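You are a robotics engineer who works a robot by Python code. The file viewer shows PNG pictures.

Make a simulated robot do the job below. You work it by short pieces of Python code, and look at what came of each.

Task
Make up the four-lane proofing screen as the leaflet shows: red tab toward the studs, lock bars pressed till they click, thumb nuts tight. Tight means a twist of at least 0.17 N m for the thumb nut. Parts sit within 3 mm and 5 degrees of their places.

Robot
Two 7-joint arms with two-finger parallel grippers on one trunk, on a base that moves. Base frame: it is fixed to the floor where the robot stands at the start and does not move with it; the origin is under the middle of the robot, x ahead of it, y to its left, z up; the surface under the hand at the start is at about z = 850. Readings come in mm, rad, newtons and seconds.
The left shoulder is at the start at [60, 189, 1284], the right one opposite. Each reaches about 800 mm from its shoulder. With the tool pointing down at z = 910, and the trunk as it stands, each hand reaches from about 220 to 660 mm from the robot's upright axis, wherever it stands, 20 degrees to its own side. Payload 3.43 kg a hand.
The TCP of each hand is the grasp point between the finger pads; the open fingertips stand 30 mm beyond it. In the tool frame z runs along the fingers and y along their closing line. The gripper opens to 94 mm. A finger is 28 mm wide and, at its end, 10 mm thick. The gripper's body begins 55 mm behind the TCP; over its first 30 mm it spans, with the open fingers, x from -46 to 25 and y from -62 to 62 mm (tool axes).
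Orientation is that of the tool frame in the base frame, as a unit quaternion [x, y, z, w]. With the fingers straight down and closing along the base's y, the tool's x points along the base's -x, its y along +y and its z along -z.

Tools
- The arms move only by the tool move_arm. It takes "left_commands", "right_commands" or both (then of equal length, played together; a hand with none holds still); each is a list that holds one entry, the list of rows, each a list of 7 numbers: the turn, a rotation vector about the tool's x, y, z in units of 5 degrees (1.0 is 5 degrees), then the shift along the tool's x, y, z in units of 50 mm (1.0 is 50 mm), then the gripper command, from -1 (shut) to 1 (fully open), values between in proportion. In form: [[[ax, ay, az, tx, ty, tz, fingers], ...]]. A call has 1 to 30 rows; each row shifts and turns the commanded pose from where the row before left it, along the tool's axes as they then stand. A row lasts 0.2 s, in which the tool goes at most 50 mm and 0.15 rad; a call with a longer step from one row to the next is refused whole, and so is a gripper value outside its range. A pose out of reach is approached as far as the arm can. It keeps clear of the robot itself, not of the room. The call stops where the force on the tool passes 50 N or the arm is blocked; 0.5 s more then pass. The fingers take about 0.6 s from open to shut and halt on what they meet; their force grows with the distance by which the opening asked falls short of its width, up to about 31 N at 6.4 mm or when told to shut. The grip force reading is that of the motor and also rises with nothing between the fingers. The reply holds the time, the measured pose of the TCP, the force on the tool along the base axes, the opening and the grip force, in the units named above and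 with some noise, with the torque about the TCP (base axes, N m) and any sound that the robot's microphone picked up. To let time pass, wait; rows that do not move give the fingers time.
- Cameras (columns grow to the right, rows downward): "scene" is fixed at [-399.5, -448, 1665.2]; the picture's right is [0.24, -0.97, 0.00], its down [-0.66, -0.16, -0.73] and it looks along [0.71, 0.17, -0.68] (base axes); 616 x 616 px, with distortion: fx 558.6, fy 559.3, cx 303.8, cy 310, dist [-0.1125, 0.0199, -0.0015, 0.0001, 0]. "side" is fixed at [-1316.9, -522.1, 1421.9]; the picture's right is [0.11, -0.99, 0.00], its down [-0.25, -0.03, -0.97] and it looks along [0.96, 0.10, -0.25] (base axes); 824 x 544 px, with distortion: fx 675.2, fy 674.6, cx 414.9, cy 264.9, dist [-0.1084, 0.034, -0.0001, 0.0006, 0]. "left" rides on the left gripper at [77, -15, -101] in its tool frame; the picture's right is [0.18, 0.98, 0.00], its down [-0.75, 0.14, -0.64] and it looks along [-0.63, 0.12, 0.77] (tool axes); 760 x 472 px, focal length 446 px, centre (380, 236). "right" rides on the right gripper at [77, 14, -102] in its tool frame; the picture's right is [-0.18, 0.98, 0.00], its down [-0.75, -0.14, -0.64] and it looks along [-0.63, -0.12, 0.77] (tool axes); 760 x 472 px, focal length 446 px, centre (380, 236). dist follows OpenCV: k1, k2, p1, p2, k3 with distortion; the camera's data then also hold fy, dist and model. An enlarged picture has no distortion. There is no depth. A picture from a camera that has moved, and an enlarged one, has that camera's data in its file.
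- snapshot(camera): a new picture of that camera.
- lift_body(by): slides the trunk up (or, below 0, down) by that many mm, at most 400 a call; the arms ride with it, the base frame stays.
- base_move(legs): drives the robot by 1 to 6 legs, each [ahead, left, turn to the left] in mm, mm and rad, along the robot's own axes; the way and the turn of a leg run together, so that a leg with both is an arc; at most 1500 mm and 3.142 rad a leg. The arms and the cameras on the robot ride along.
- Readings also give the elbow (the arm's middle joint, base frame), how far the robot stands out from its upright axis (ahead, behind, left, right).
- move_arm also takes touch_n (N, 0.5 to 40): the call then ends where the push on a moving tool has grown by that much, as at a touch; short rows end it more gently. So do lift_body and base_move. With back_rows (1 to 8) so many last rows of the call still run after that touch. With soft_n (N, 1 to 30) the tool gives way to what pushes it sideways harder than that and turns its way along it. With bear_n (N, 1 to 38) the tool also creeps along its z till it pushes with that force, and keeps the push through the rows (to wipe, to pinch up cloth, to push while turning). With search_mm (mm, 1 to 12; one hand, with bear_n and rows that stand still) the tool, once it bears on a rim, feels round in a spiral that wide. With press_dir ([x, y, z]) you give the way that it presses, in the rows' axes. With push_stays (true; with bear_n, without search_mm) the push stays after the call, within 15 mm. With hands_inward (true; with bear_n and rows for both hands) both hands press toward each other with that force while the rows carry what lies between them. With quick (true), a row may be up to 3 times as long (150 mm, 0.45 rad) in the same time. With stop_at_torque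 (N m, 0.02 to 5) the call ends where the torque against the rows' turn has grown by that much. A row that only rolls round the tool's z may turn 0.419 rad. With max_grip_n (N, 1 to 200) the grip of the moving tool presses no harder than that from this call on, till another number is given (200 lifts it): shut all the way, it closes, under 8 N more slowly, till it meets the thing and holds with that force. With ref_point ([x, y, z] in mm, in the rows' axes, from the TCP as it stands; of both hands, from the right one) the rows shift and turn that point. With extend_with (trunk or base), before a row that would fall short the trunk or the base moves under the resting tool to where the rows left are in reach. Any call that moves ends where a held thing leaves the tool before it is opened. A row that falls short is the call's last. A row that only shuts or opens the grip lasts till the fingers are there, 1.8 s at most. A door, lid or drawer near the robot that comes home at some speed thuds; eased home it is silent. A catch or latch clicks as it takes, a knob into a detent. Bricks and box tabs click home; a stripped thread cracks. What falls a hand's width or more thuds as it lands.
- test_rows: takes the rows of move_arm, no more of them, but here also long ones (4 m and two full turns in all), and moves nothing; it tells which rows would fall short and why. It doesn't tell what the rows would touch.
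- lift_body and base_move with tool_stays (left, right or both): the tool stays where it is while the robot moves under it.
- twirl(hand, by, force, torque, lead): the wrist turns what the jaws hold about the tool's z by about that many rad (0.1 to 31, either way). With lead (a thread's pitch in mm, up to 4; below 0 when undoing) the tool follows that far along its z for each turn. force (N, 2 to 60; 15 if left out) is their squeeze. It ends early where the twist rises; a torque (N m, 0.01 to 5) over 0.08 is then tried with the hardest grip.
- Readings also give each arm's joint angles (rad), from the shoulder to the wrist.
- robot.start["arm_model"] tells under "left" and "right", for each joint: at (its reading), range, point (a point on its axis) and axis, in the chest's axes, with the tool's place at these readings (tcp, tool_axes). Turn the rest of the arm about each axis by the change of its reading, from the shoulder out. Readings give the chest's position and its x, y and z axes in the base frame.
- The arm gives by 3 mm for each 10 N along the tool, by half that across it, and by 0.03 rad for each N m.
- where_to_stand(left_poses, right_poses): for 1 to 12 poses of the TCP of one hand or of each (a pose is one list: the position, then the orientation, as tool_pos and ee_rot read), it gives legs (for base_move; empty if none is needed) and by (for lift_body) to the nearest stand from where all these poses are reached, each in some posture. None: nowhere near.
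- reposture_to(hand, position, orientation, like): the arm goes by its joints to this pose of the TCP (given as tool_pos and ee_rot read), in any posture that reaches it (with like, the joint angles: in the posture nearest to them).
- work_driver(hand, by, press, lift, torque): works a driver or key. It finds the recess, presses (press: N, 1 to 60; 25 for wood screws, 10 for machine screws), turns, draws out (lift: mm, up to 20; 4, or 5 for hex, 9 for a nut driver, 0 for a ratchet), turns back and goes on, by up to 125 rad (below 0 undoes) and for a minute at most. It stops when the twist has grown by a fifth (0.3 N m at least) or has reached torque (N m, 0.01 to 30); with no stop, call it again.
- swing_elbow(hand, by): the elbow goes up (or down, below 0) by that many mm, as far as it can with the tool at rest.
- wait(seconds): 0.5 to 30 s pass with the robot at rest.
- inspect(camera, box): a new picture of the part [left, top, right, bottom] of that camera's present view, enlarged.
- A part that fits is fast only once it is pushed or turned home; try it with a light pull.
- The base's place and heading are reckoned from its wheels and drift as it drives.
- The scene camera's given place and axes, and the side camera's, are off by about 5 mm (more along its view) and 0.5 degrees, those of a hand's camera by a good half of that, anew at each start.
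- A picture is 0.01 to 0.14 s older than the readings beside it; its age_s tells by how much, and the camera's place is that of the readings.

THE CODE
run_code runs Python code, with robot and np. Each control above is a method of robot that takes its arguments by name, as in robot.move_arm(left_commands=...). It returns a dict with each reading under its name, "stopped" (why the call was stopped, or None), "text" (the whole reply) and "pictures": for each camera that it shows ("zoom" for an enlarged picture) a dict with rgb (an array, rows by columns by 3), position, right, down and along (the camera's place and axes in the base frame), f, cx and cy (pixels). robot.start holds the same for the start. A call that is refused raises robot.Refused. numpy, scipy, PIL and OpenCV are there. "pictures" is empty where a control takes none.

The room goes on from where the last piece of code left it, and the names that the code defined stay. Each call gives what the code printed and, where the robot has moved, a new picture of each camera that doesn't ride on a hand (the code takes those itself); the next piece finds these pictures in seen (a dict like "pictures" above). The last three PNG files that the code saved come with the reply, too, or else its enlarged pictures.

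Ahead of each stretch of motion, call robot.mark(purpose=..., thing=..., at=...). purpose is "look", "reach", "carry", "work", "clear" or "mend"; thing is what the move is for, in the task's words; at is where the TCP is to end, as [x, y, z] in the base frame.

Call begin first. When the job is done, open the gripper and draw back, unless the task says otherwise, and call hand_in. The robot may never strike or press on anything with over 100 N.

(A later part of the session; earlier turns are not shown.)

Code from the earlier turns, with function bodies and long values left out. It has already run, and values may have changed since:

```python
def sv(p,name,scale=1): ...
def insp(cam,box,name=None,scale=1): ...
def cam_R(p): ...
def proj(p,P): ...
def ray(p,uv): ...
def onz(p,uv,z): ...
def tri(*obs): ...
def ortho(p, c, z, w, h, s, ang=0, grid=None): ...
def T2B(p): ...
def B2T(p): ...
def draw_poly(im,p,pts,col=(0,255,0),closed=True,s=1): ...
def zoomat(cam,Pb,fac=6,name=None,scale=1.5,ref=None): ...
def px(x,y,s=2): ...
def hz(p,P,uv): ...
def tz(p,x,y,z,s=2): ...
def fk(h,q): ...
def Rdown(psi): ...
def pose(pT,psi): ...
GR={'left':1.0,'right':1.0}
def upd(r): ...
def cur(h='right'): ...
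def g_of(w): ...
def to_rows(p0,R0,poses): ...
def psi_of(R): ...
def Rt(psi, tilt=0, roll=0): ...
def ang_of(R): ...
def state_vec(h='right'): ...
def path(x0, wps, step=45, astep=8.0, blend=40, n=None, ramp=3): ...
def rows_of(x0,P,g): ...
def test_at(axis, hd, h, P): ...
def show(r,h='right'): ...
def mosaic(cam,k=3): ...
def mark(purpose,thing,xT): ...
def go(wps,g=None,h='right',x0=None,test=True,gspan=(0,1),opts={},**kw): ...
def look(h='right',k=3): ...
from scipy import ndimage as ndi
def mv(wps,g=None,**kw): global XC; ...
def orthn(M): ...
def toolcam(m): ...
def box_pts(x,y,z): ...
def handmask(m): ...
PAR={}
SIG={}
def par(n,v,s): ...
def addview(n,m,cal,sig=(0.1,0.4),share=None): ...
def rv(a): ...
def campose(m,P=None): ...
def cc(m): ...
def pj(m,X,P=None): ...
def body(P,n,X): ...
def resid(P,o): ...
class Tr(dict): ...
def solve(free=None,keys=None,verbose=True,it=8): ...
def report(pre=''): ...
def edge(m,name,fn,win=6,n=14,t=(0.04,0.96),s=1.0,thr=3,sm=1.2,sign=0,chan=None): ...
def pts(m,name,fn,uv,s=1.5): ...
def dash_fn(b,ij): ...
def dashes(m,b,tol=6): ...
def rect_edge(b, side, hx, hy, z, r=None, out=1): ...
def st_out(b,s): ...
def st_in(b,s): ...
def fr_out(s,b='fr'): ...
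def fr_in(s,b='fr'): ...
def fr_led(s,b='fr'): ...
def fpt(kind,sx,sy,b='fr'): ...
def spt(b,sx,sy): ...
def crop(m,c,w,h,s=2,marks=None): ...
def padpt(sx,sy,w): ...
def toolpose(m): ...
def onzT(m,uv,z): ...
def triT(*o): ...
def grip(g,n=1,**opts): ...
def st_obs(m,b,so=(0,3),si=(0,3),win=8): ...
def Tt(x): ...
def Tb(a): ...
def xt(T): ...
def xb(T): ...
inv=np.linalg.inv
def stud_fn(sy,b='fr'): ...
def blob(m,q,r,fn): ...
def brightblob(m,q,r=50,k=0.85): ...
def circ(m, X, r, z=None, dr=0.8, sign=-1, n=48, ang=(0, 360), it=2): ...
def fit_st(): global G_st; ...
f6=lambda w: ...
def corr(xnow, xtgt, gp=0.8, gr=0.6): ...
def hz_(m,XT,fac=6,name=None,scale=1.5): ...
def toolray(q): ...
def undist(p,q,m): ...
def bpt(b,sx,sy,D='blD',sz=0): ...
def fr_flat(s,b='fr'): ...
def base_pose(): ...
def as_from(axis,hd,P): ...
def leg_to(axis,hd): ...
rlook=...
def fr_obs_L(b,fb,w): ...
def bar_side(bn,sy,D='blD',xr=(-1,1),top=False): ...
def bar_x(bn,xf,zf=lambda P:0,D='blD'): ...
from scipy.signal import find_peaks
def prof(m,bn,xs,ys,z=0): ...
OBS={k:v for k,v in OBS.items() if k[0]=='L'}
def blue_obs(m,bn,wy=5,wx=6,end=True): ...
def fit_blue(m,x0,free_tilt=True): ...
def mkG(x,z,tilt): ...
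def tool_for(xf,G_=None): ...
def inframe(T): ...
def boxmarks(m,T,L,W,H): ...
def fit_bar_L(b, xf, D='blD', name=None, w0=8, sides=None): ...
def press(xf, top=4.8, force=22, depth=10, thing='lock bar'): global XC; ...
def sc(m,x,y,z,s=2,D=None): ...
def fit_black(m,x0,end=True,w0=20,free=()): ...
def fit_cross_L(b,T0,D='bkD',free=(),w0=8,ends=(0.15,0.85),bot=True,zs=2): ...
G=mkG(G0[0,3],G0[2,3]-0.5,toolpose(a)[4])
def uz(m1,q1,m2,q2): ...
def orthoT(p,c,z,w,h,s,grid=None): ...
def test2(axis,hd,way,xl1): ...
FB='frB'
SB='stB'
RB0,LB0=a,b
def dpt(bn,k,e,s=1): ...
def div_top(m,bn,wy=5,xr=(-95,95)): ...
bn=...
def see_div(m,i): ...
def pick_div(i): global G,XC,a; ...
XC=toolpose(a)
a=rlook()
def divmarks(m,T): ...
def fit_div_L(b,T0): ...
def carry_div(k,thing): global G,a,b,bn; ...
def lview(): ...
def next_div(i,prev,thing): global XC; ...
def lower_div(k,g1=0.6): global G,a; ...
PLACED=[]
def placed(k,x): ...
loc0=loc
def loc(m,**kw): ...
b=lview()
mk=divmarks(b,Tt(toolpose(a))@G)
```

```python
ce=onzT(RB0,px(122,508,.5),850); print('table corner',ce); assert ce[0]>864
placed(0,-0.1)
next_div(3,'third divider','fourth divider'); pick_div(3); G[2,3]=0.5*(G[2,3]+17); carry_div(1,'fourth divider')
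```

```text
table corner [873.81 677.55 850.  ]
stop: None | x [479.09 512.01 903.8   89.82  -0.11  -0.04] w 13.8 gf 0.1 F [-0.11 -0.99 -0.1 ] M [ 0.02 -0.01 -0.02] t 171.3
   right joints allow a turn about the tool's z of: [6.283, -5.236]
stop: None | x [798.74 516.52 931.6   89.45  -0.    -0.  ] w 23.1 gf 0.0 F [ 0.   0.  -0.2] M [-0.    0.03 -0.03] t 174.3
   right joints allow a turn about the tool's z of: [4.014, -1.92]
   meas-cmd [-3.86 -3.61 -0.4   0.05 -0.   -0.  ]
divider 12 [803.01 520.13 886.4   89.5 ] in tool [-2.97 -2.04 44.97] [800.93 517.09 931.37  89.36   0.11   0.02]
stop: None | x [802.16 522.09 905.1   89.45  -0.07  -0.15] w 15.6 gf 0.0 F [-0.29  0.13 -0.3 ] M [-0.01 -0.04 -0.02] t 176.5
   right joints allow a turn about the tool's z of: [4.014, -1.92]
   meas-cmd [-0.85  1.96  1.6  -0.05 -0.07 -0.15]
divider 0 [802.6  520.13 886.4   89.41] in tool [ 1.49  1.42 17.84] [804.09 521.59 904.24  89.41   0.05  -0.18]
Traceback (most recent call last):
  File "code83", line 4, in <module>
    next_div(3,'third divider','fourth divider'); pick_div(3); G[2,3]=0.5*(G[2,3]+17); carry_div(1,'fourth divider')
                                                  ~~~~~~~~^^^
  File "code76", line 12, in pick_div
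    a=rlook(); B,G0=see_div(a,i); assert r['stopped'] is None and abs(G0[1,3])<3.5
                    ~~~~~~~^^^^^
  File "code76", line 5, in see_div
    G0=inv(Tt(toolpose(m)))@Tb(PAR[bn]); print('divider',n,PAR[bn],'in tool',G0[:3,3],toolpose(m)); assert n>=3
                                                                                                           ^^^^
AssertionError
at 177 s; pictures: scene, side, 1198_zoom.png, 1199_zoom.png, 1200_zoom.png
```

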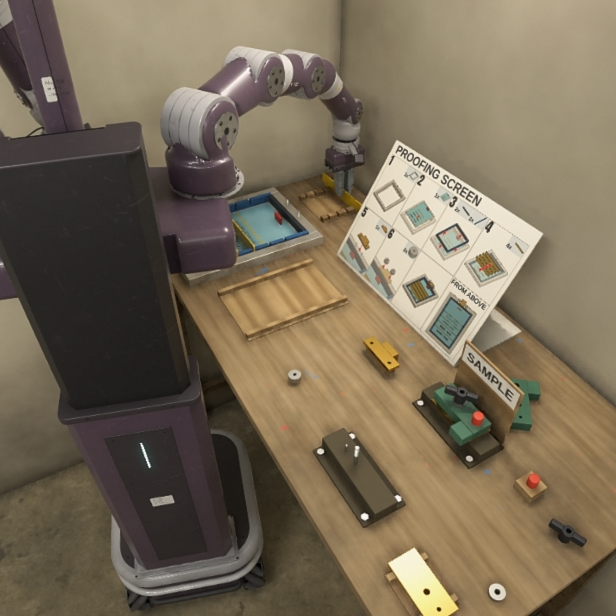

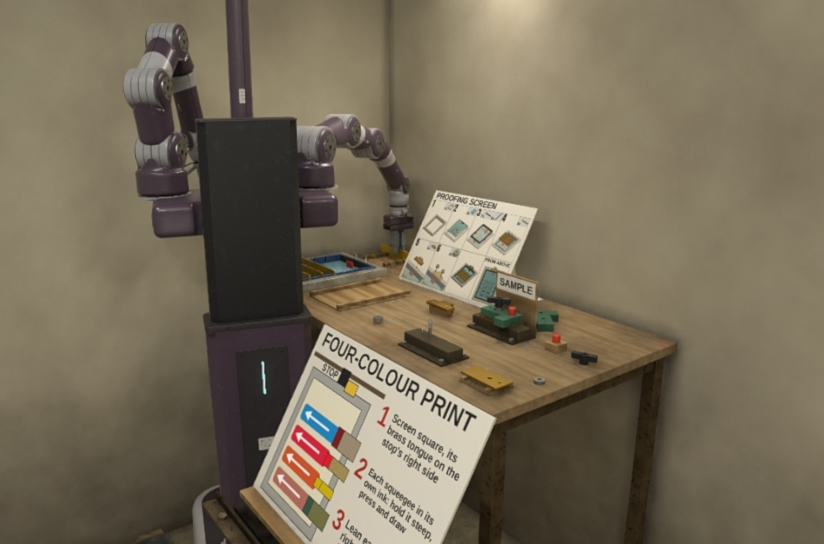

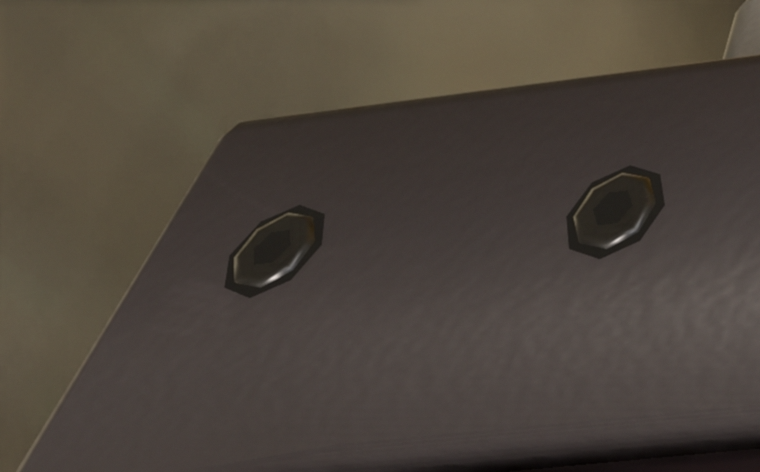

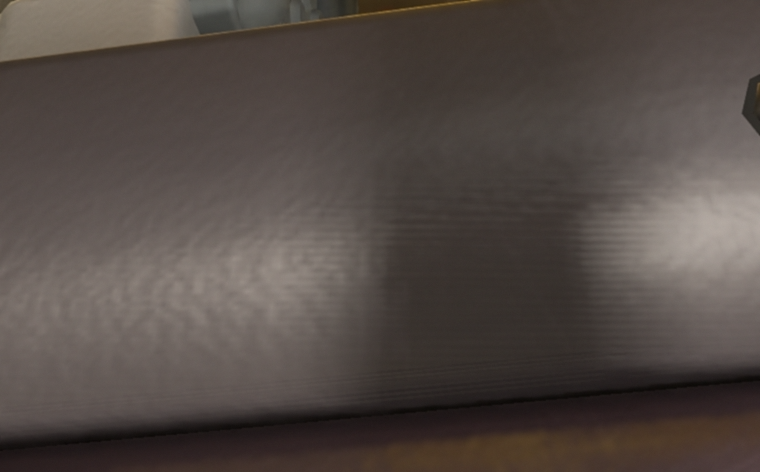

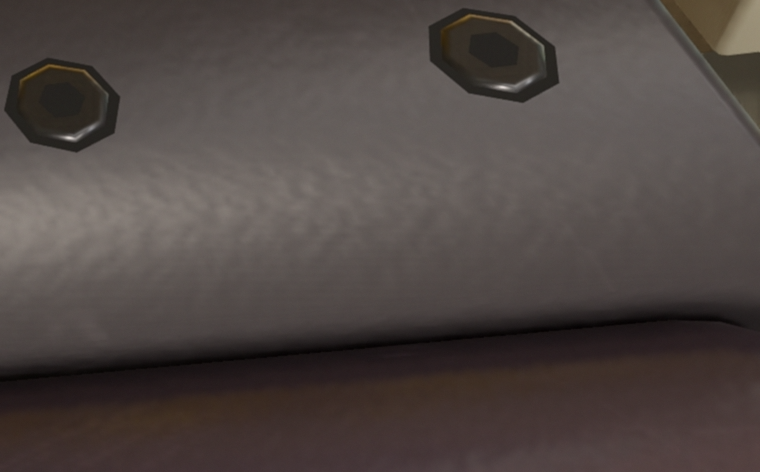

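```python
mk=pj(a,body(PAR,'d3',[[x,y,0] for x in(-45,-30) for y in(-1.5,1.5)])); sv(crop(a,(1130,400),900,800,1,mk),'a.png')
ys=np.arange(-8,8,0.03); p,bad=prof(a,'d3',np.arange(-40,-25,0.3),ys); g=ndi.gaussian_filter1d(p.mean(0)[:,:2].sum(1)-p.mean(0)[:,2],5,order=1)*30
i,_=find_peaks(np.abs(g),height=30); print([(round(float(ys[j]),2),int(g[j])) for j in i])
```

```text
[(-1.73, 272), (1.21, -100), (3.28, -159)]
at 177 s; pictures: a.png
```

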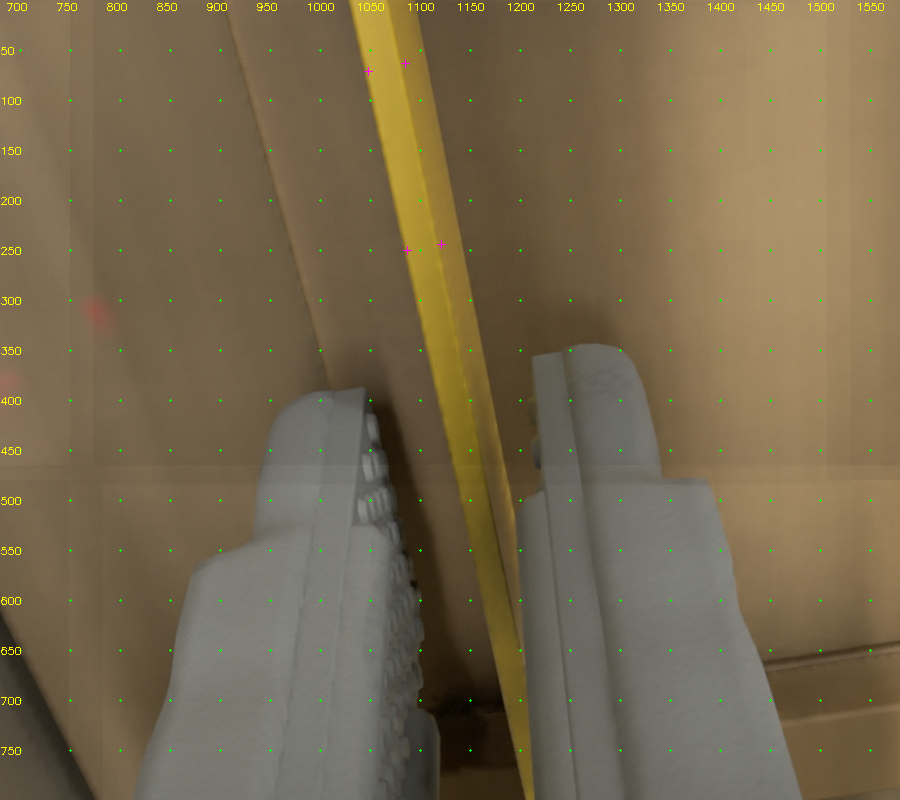

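```python
x1=XC-[0.9,0,0,0,0,0]
r=show(robot.move_arm(right_commands=[rows_of(XC,[x1,x1],[GR['right'],-1])])); XC=x1; GR['right']=-1; assert 1<r['right_width']<4
G=mkG(1.4,17.7,toolpose(a)[4]); XC=XC+[0.8,1.3,0.8,0,0,-0.1]
carry_div(1,'fourth divider')
```

```text
stop: None | x [801.37 522.27 903.7   89.45  -0.13  -0.3 ] w 2.0 gf 30.9 F [0.33 0.65 0.4 ] M [0.01 0.03 0.  ] t 177.2
   right joints allow a turn about the tool's z of: [4.014, -1.92]
stop: None | x [518.83 512.83 934.8   89.45  -0.02  -0.26] w 2.0 gf 31.2 F [-1.53 -0.76 -0.1 ] M [-0.02 -0.01 -0.02] t 180.2
   right joints allow a turn about the tool's z of: [6.283, -5.236]
   meas-cmd [-3.41 -0.78 -0.   -0.09 -0.08 -0.26]
R87 dashes 0 corr [ 0.05  0.12 -0.15 -1.04 -0.19  0.54] [('pd-2t1', 0.4), ('pd-2t-1', 0.4), ('pd-1t1', 0.4), ('pd-1t-1', 0.5), ('pd0t1', 0.6), ('pd0t-1', 1.2)]
[521.   513.38 933.81  89.17   0.11  -0.05] [40.73 -0.22 43.01 89.62  0.05 -0.06]
[('bot1', 8, 0.1), ('end1', 5, 0.5), ('bot-1', 8, 0.0), ('end-1', 5, 0.5)]
L: divider in frame [40.8  -0.74 43.69 89.62  0.04  0.09]
at 180 s; pictures: scene, side, a.png, b.png
```

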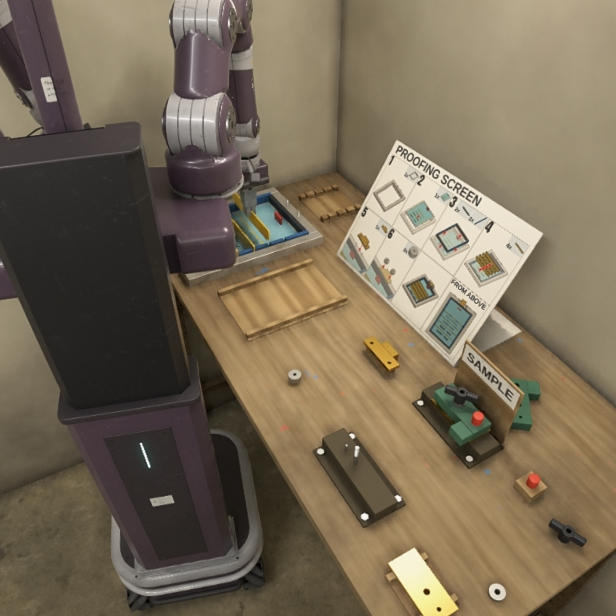

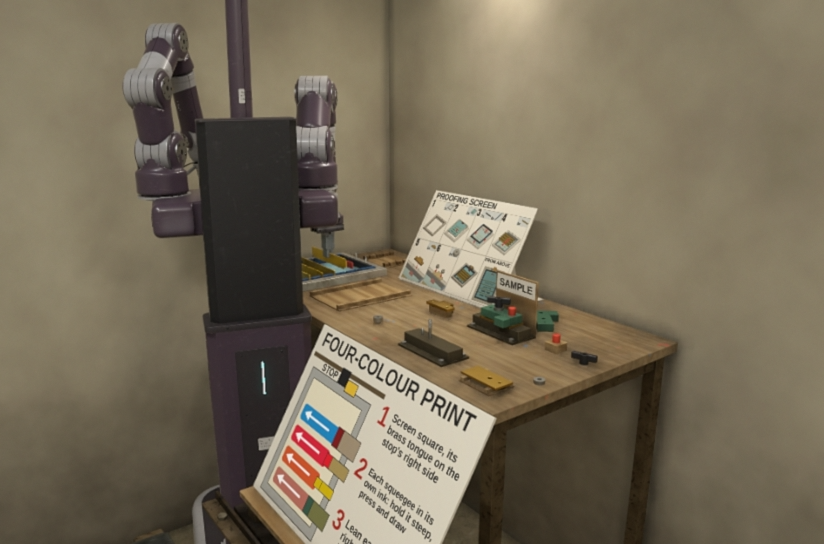

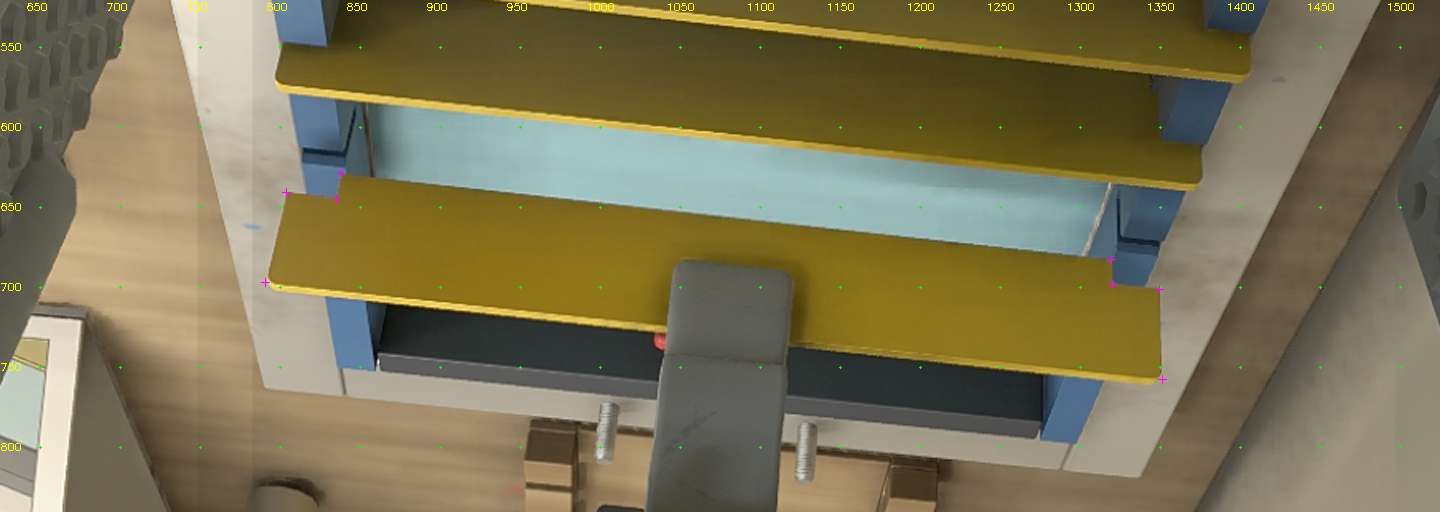

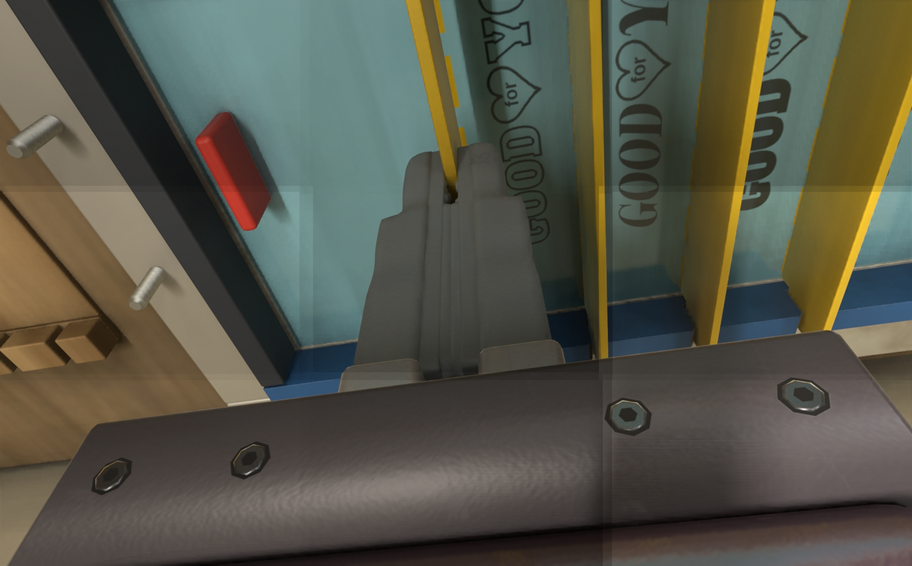

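```python
k=1
xl_=inframe(Tb(PAR[bn])); xf=inframe(Tt(toolpose(a))@G)
d=np.array([0.7*(41.9-xf[0]),-0.6*xl_[1],0,0.15,0,0])
r=mv([XC+d+[0,0,40-xf[2],0,0,0],XC+d+[0,0,31.8-xf[2],0,0,0]],step=2.5,ramp=1,blend=1,opts=dict(touch_n=3))
a=rlook(); loc(a); xf=inframe(Tt(toolpose(a))@G); print(xf); b=lview(); bn=fit_div_L(b,Tt(toolpose(a))@G); xl_=inframe(Tb(PAR[bn]))
assert r['stopped'] is None and abs(xf[0]-42)<2.2 and abs(xl_[1])<1.8
d=np.array([0.85*(41.9-xf[0]),-0.85*xl_[1],0,0.4*(90-xf[3]),0,0])
r=mv([XC+d+[0,0,-1.5,0,0,0],XC+d+[0,0,9.5-xf[2],0,0,0]],step=2,ramp=1,blend=0.5,opts=dict(touch_n=10))
a=rlook(); loc(a); xf=inframe(Tt(toolpose(a))@G); print(xf)
b=lview(); mk=divmarks(b,Tt(toolpose(a))@G); sv(crop(b,mk.mean(0),800,400,1.6,mk),'a.png')
zt1=zoomat('scene',T2B([550,-20,870]),6,'b.png',2); zt2=zoomat('side',T2B([480,0,870]),6,'c.png',2)
```

```text
stop: None | x [521.15 513.26 923.1   89.45  -0.02  -0.26] w 2.0 gf 31.3 F [ 0.47  0.65 -0.2 ] M [-0.01 -0.    0.  ] t 181.5
   right joints allow a turn about the tool's z of: [6.283, -5.236]
   meas-cmd [-1.91 -0.79 -0.5  -0.24 -0.08 -0.26]
R89 dashes 0 corr [ 0.02  0.12 -0.14 -0.9  -0.07  0.35] [('pd-2t1', 0.3), ('pd-2t-1', 0.3), ('pd-1t1', 0.4), ('pd-1t-1', 0.4), ('pd0t1', 0.6), ('pd0t-1', 0.5)]
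[42.04  0.41 31.71 89.69  0.11  0.02]
[('bot1', 8, 0.0), ('end1', 5, 0.5), ('bot-1', 8, 0.0), ('end-1', 5, 0.5)]
L: divider in frame [42.11 -0.83 32.56 89.68  0.11  0.12]
stop: stopped in row 12 (right hand): the force on the tool changed by as much as was asked; the commanded pose now lies on the row's line, as far along as the tool got | x [521.52 514.69 906.    89.82   0.3   -0.13] w 2.0 gf 31.0 F [-0.59  0.69  0.  ] M [ 0.03  0.   -0.06] t 184.7
   right joints allow a turn about the tool's z of: [6.283, -5.236] / stopped in row 12 (right hand): the force on the tool changed by as much as was asked; the commanded pose now lies on the row's line, as far along as the tool got
   meas-cmd [-1.41 -0.07  4.61 -0.01  0.25 -0.13]
R91 dashes 0 corr [-0.03  0.11 -0.11 -0.71  0.43 -0.3 ] [('pd-1t1', 0.3), ('pd-1t-1', 0.4), ('pd0t1', 0.6), ('pd0t-1', 0.5)]
[42.53  1.75 13.8  89.94  0.12 -0.26]
at 185 s; pictures: scene, side, a.png, b.png, c.png
```

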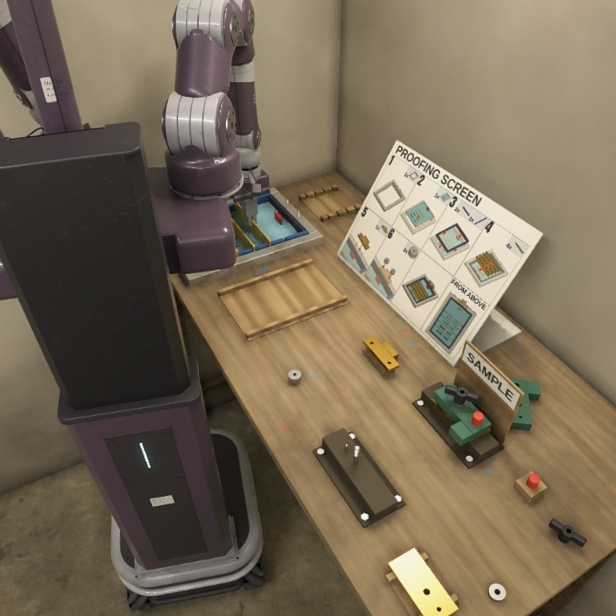

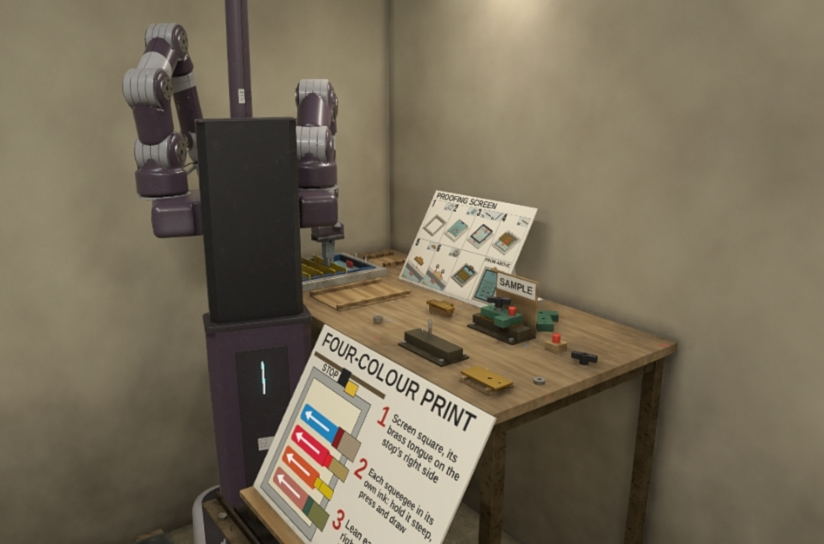

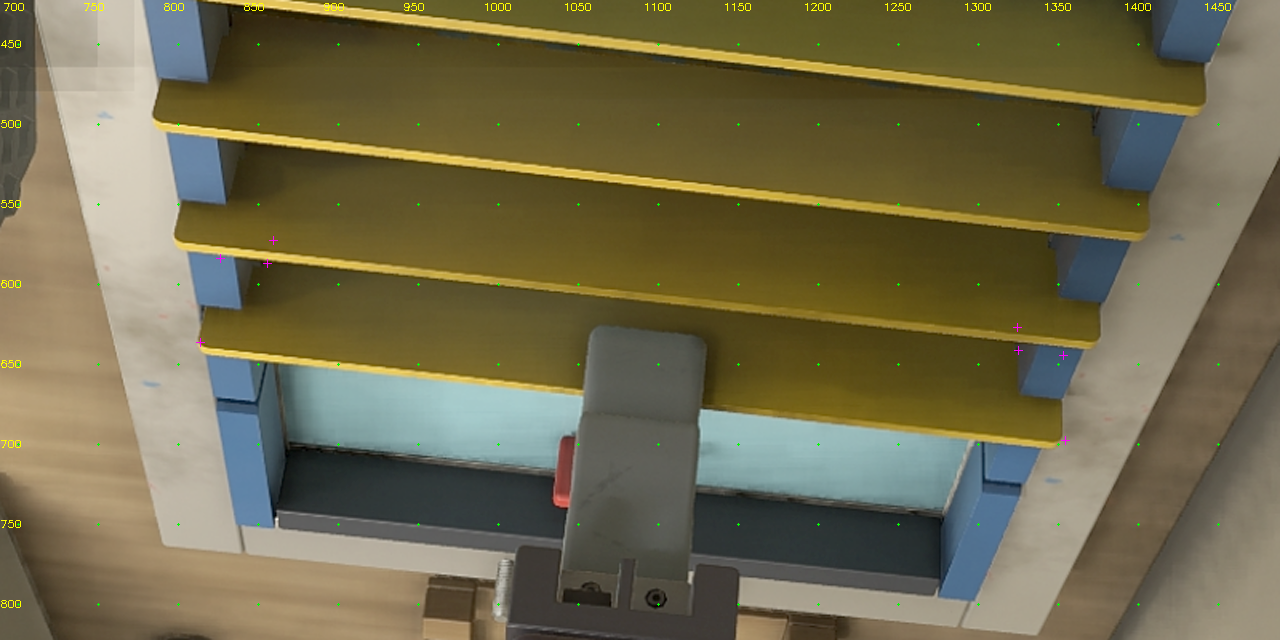

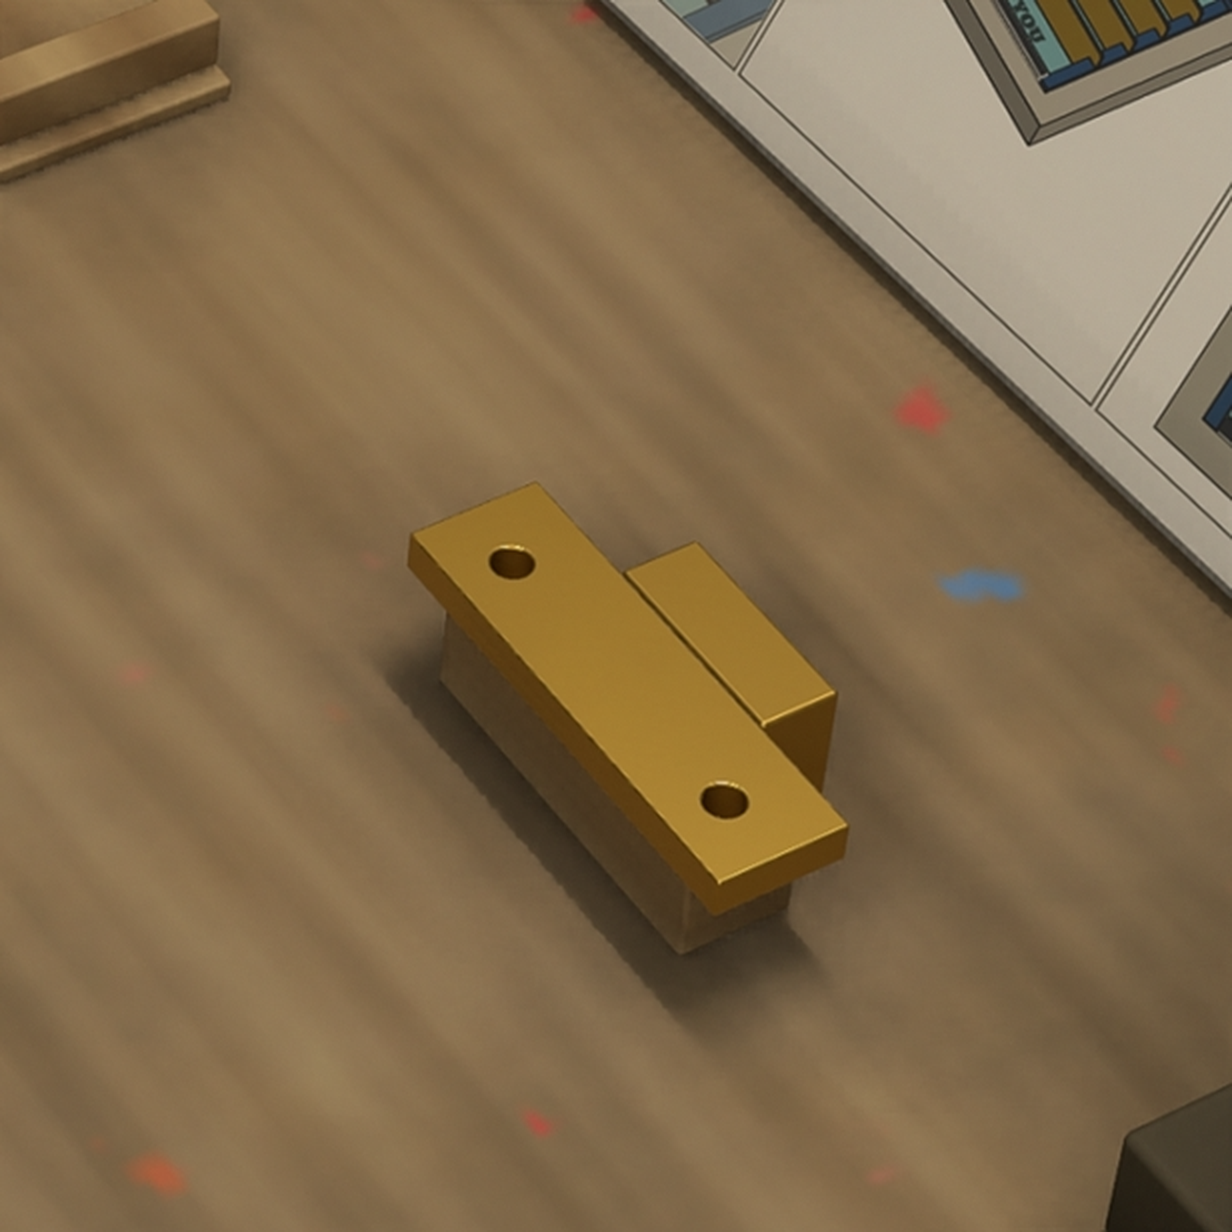

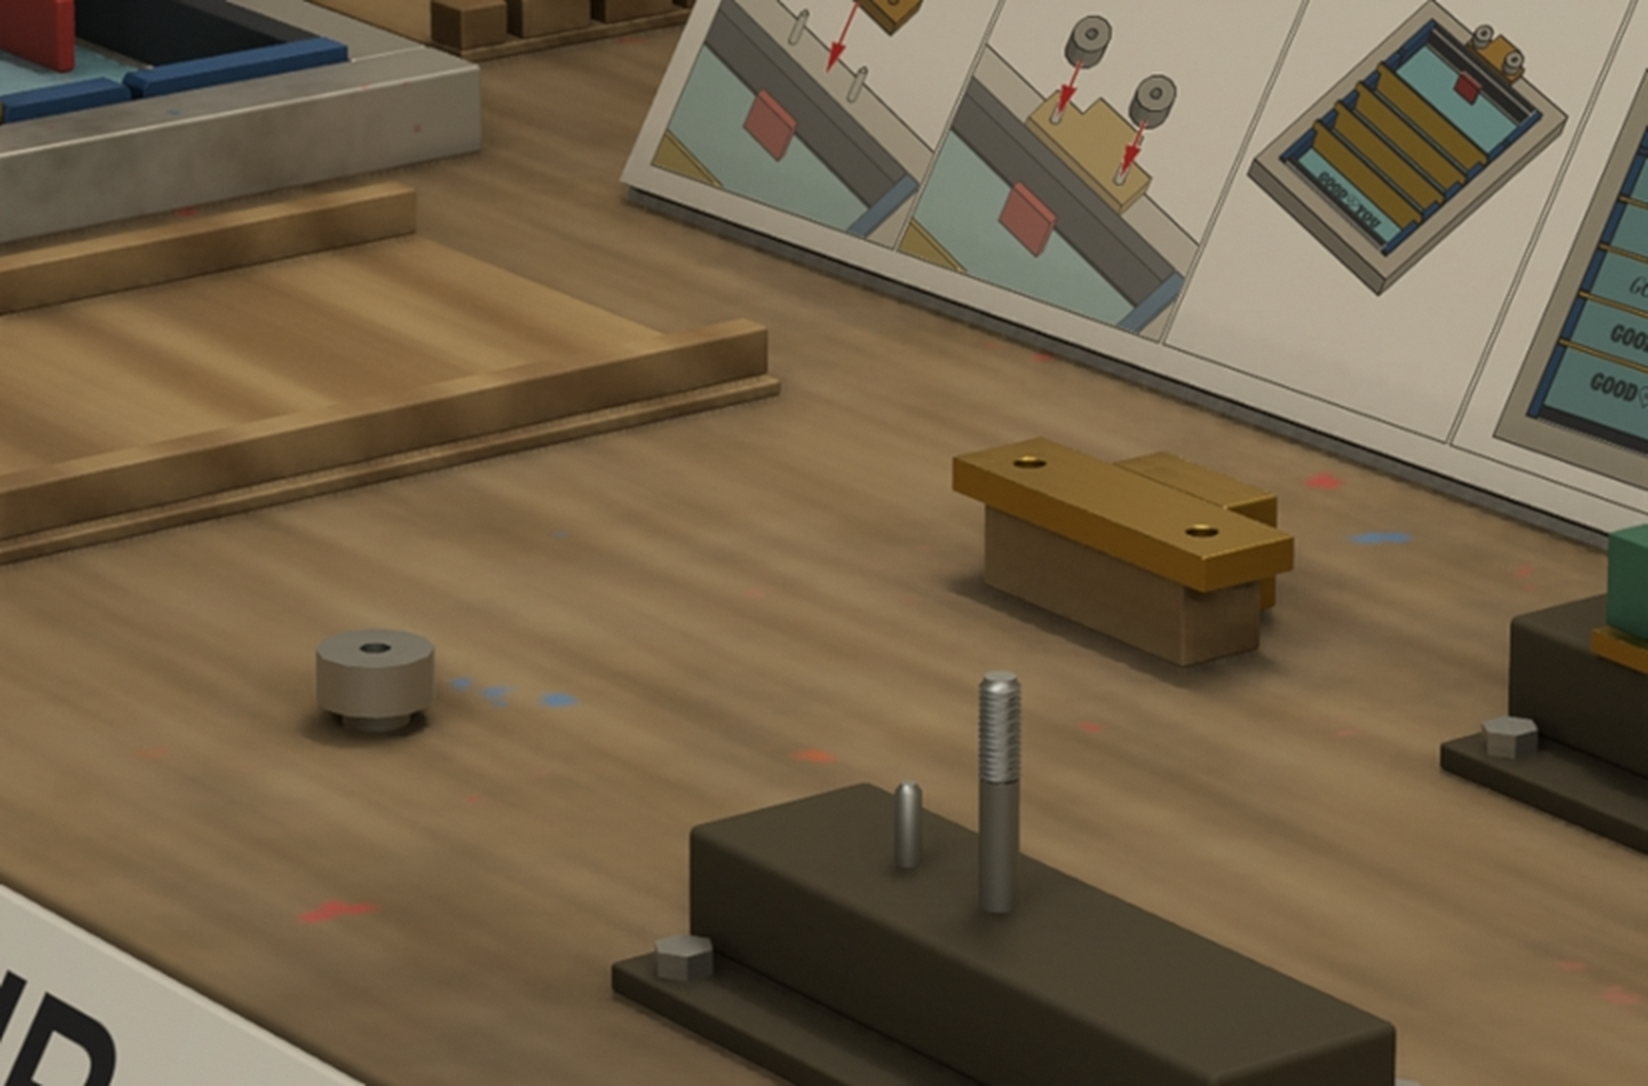

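```python
placed(1,42.2)
DB=Tb(PAR['frB'])@inv(Tb(PAR['fr']))
addview('D9',zt2,'CD',share='v_D2')
P=onz(cc(zt2),px(1184,666),851.3); print('plate bottom',hz(cc(zt2),P,px(1184,590))-851.3)
P=onz(cc(zt2),px(1204,559),876); print('plate thick',876-hz(cc(zt2),P,px(1204,592)))
P=onz(cc(zt2),px(1276,496),876); print('block h',876-hz(cc(zt2),P,px(1275,604)))
P=onz(cc(zt2),px(375,648),866); print('nut',B2T(P),np.linalg.norm(onz(cc(zt2),px(316,648),866)-onz(cc(zt2),px(434,648),866)),866-hz(cc(zt2),P,px(376,721)),866-hz(cc(zt2),P,px(376,699)))
ZT=874.5
tp={n:sc(zt1,*q,ZT,D=DB) for n,q in dict(h1=(512,562),h2=(725,800),c1=(411,535),c2=(538,482),c3=(849,827),c4=(719,884),b1=(626,574),b2=(697,542),b3=(837,691),b4=(765,725)).items()}
for k_,v_ in tp.items(): print(k_,v_)
hc=(tp['h1']+tp['h2'])/2; d=tp['h1']-tp['h2']; yt=np.degrees(np.arctan2(d[1],d[0]))-90; print(hc,yt)
XC=toolpose(a)-[0,0.8,0,0,0,0]; mark('clear','fourth divider',XC+[0,0,50,0,0,0]); grip(g_of(14))
mark('reach','brass tongue',[hc[0]+28.5,hc[1],ZT+16])
up=XC.copy(); up[2]=965
r=mv([up,[575,280,975,50],[hc[0]+28.5,hc[1],970,yt],[hc[0]+28.5,hc[1],930,yt]],g=g_of(58),gspan=(0.2,0.7),blend=35,step=42)
a=rlook(); sv(a,'a.png',0.6)
```

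```text
plate bottom 17.152240754219974
plate thick 7.414118866081367
block h 24.86731650923832
nut [380.25  23.41 866.  ] 24.805394618011462 16.228007081164606 11.330390769766723
h1 [549.17  13.4  874.47]
h2 [548.78 -47.   874.47]
c1 [538.14  26.82 874.47]
c2 [563.5   26.65 874.47]
c3 [562.5  -61.39 874.47]
c4 [537.54 -61.   874.47]
b1 [563.95   1.85 874.47]
b2 [578.42   2.09 874.47]
b3 [578.45 -36.61 874.47]
b4 [563.9  -36.94 874.47]
[548.97 -16.8  874.47] -0.3741278874201015
stop: None | x [521.25 514.4  903.1   89.82   0.3   -0.13] w 13.9 gf 0.0 F [ 0.2   0.22 -0.3 ] M [ 0.01 -0.01 -0.01] t 185.2
   right joints allow a turn about the tool's z of: [6.283, -5.236]
stop: None | x [579.7  -16.76 932.    -0.13   0.24   0.27] w 58.2 gf 0.1 F [ 0.03 -0.85  1.3 ] M [ 0.01 -0.01  0.01] t 189.6
   right joints allow a turn about the tool's z of: [3.84, -2.269]
   meas-cmd [2.23 0.04 2.   0.24 0.24 0.27]
at 190 s; pictures: scene, side, a.png
```

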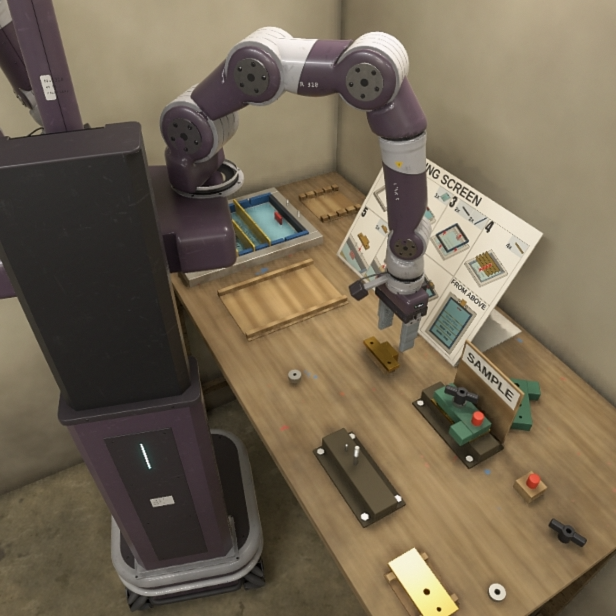

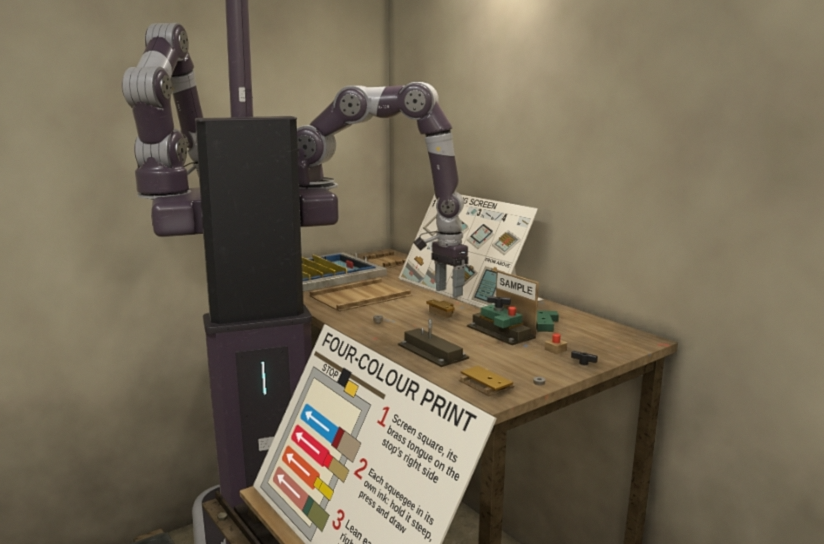

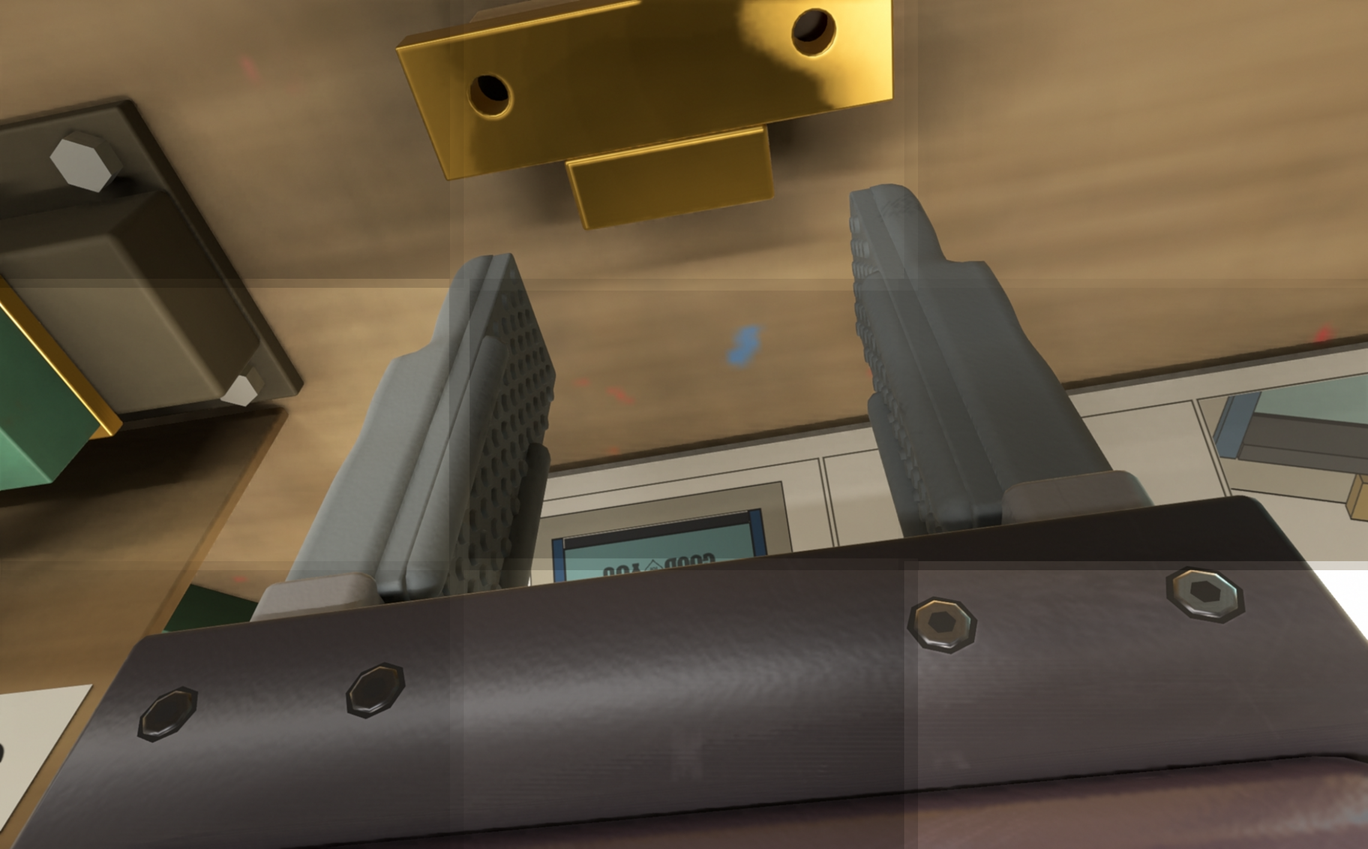

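```python
import inspect as _i
print(XC, toolpose(a), a['rgb'].shape, a.keys())
sv(a['rgb'],'a.png',0.6)
```

```text
[577.47 -16.8  930.    -0.37   0.     0.  ] [579.9  -17.84 932.21  -0.08   0.26   0.16] (1416, 2280, 3) dict_keys(['position', 'right', 'down', 'along', 'f', 'cx', 'cy', 'age_s', 'rgb', 'tiles', 'snap', 'x', 'q', 'w', 'hand', 'name', 'cal', 'mask', 'vp', 'R0', 'c0'])
at 190 s; pictures: a.png
```

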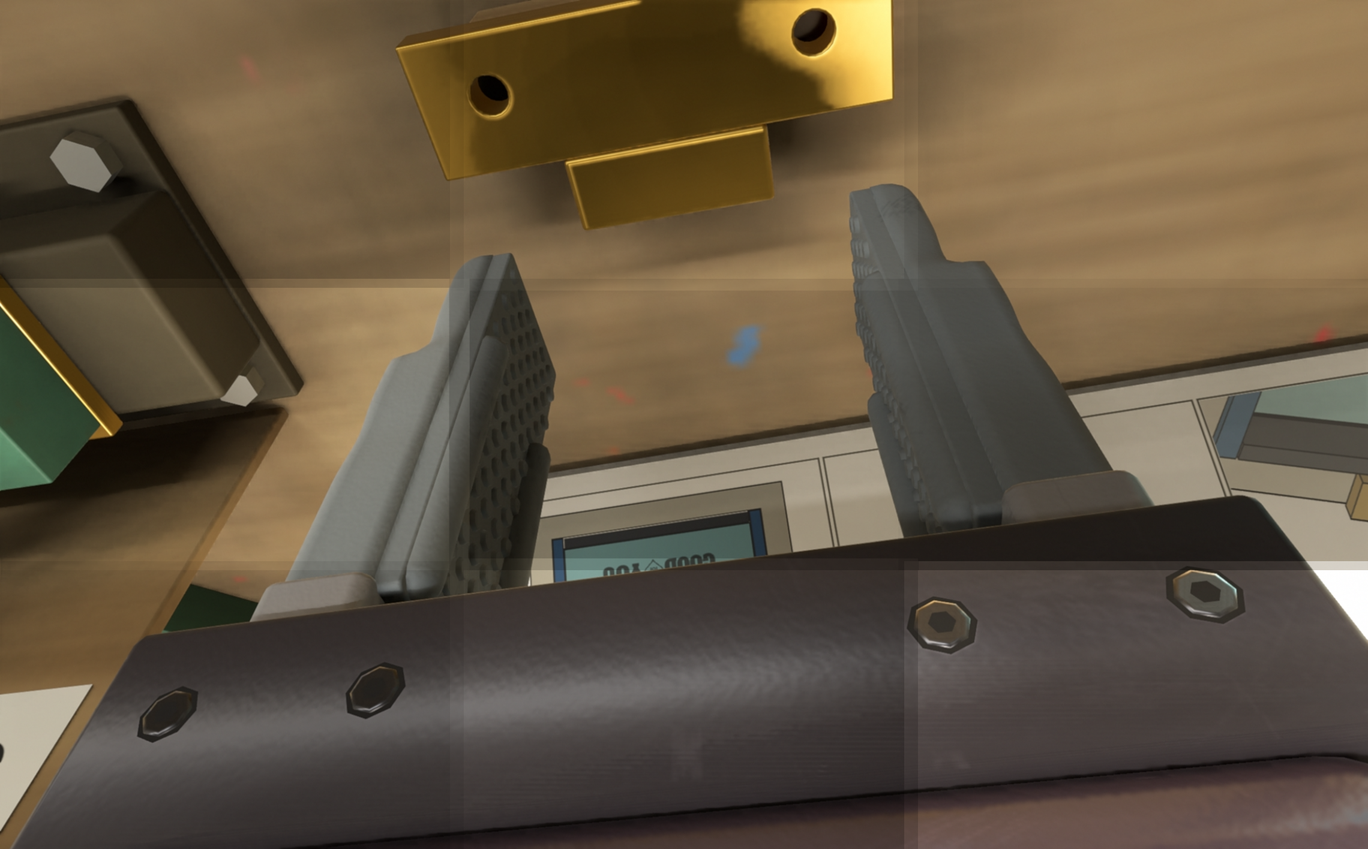

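```python
P=lambda x,y: px(x,y,0.6)
for z in (872,874.5,877):
    h1=onzT(a,P(491,96),z); h2=onzT(a,P(814,32),z)
    c1=circ(a,h1,3.7,dr=0.9,sign=0); c2=circ(a,h2,3.7,dr=0.9,sign=0)
    print(z,c1[1:],c2[1:],np.linalg.norm(c1[1]-c2[1]))
    print('  plate',onzT(a,P(448,180),z),onzT(a,P(892,98),z),onzT(a,P(397,48),z))
    print('  block',onzT(a,P(585,229),z),onzT(a,P(773,196),z),onzT(a,P(566,162),z),onzT(a,P(765,126),z))
sv(crop(a,P(520,130),500,400,2.5),'c1.png'); sv(crop(a,P(800,110),500,400,2.5),'c2.png')
z1=zoomat('scene',T2B(np.array([560,-17,865.])),6,'z1.png',1.5)
```

```text
872 (array([547.95, -51.07, 872.  ]), np.float64(3.7192794564953724), np.float64(0.04082197525804587)) (array([548.43,  11.01, 872.  ]), np.float64(4.0495191524550105), np.float64(0.018503172467140505)) 62.080402695891166
  plate [562.5  -65.03 872.  ] [563.03  24.87 872.  ] [536.71 -64.82 872.  ]
  block [578.34 -40.32 872.  ] [578.5    0.07 872.  ] [563.4 -40.2 872. ] [563.76   0.22 872.  ]
874.5 (array([547.27, -50.35, 874.5 ]), np.float64(3.662828380758675), np.float64(0.039936106170737506)) (array([547.75,  10.75, 874.5 ]), np.float64(3.987651980550639), np.float64(0.01746935061544752)) 61.09839578048431
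  plate [561.59 -64.09 874.5 ] [562.11  24.4  874.5 ] [536.21 -63.88 874.5 ]
  block [577.18 -39.77 874.5 ] [577.34  -0.01 874.5 ] [562.48 -39.65 874.5 ] [562.84   0.14 874.5 ]
877 (array([546.6 , -49.62, 877.  ]), np.float64(3.6016216280772317), np.float64(0.03675891814484866)) (array([547.07,  10.5 , 877.  ]), np.float64(3.921550506147841), np.float64(0.018453546236435914)) 60.11927079510438
  plate [560.69 -63.14 877.  ] [561.2   23.92 877.  ] [535.71 -62.94 877.  ]
  block [576.03 -39.21 877.  ] [576.18  -0.09 877.  ] [561.56 -39.09 877.  ] [561.91   0.05 877.  ]
at 190 s; pictures: c1.png, c2.png, z1.png
```

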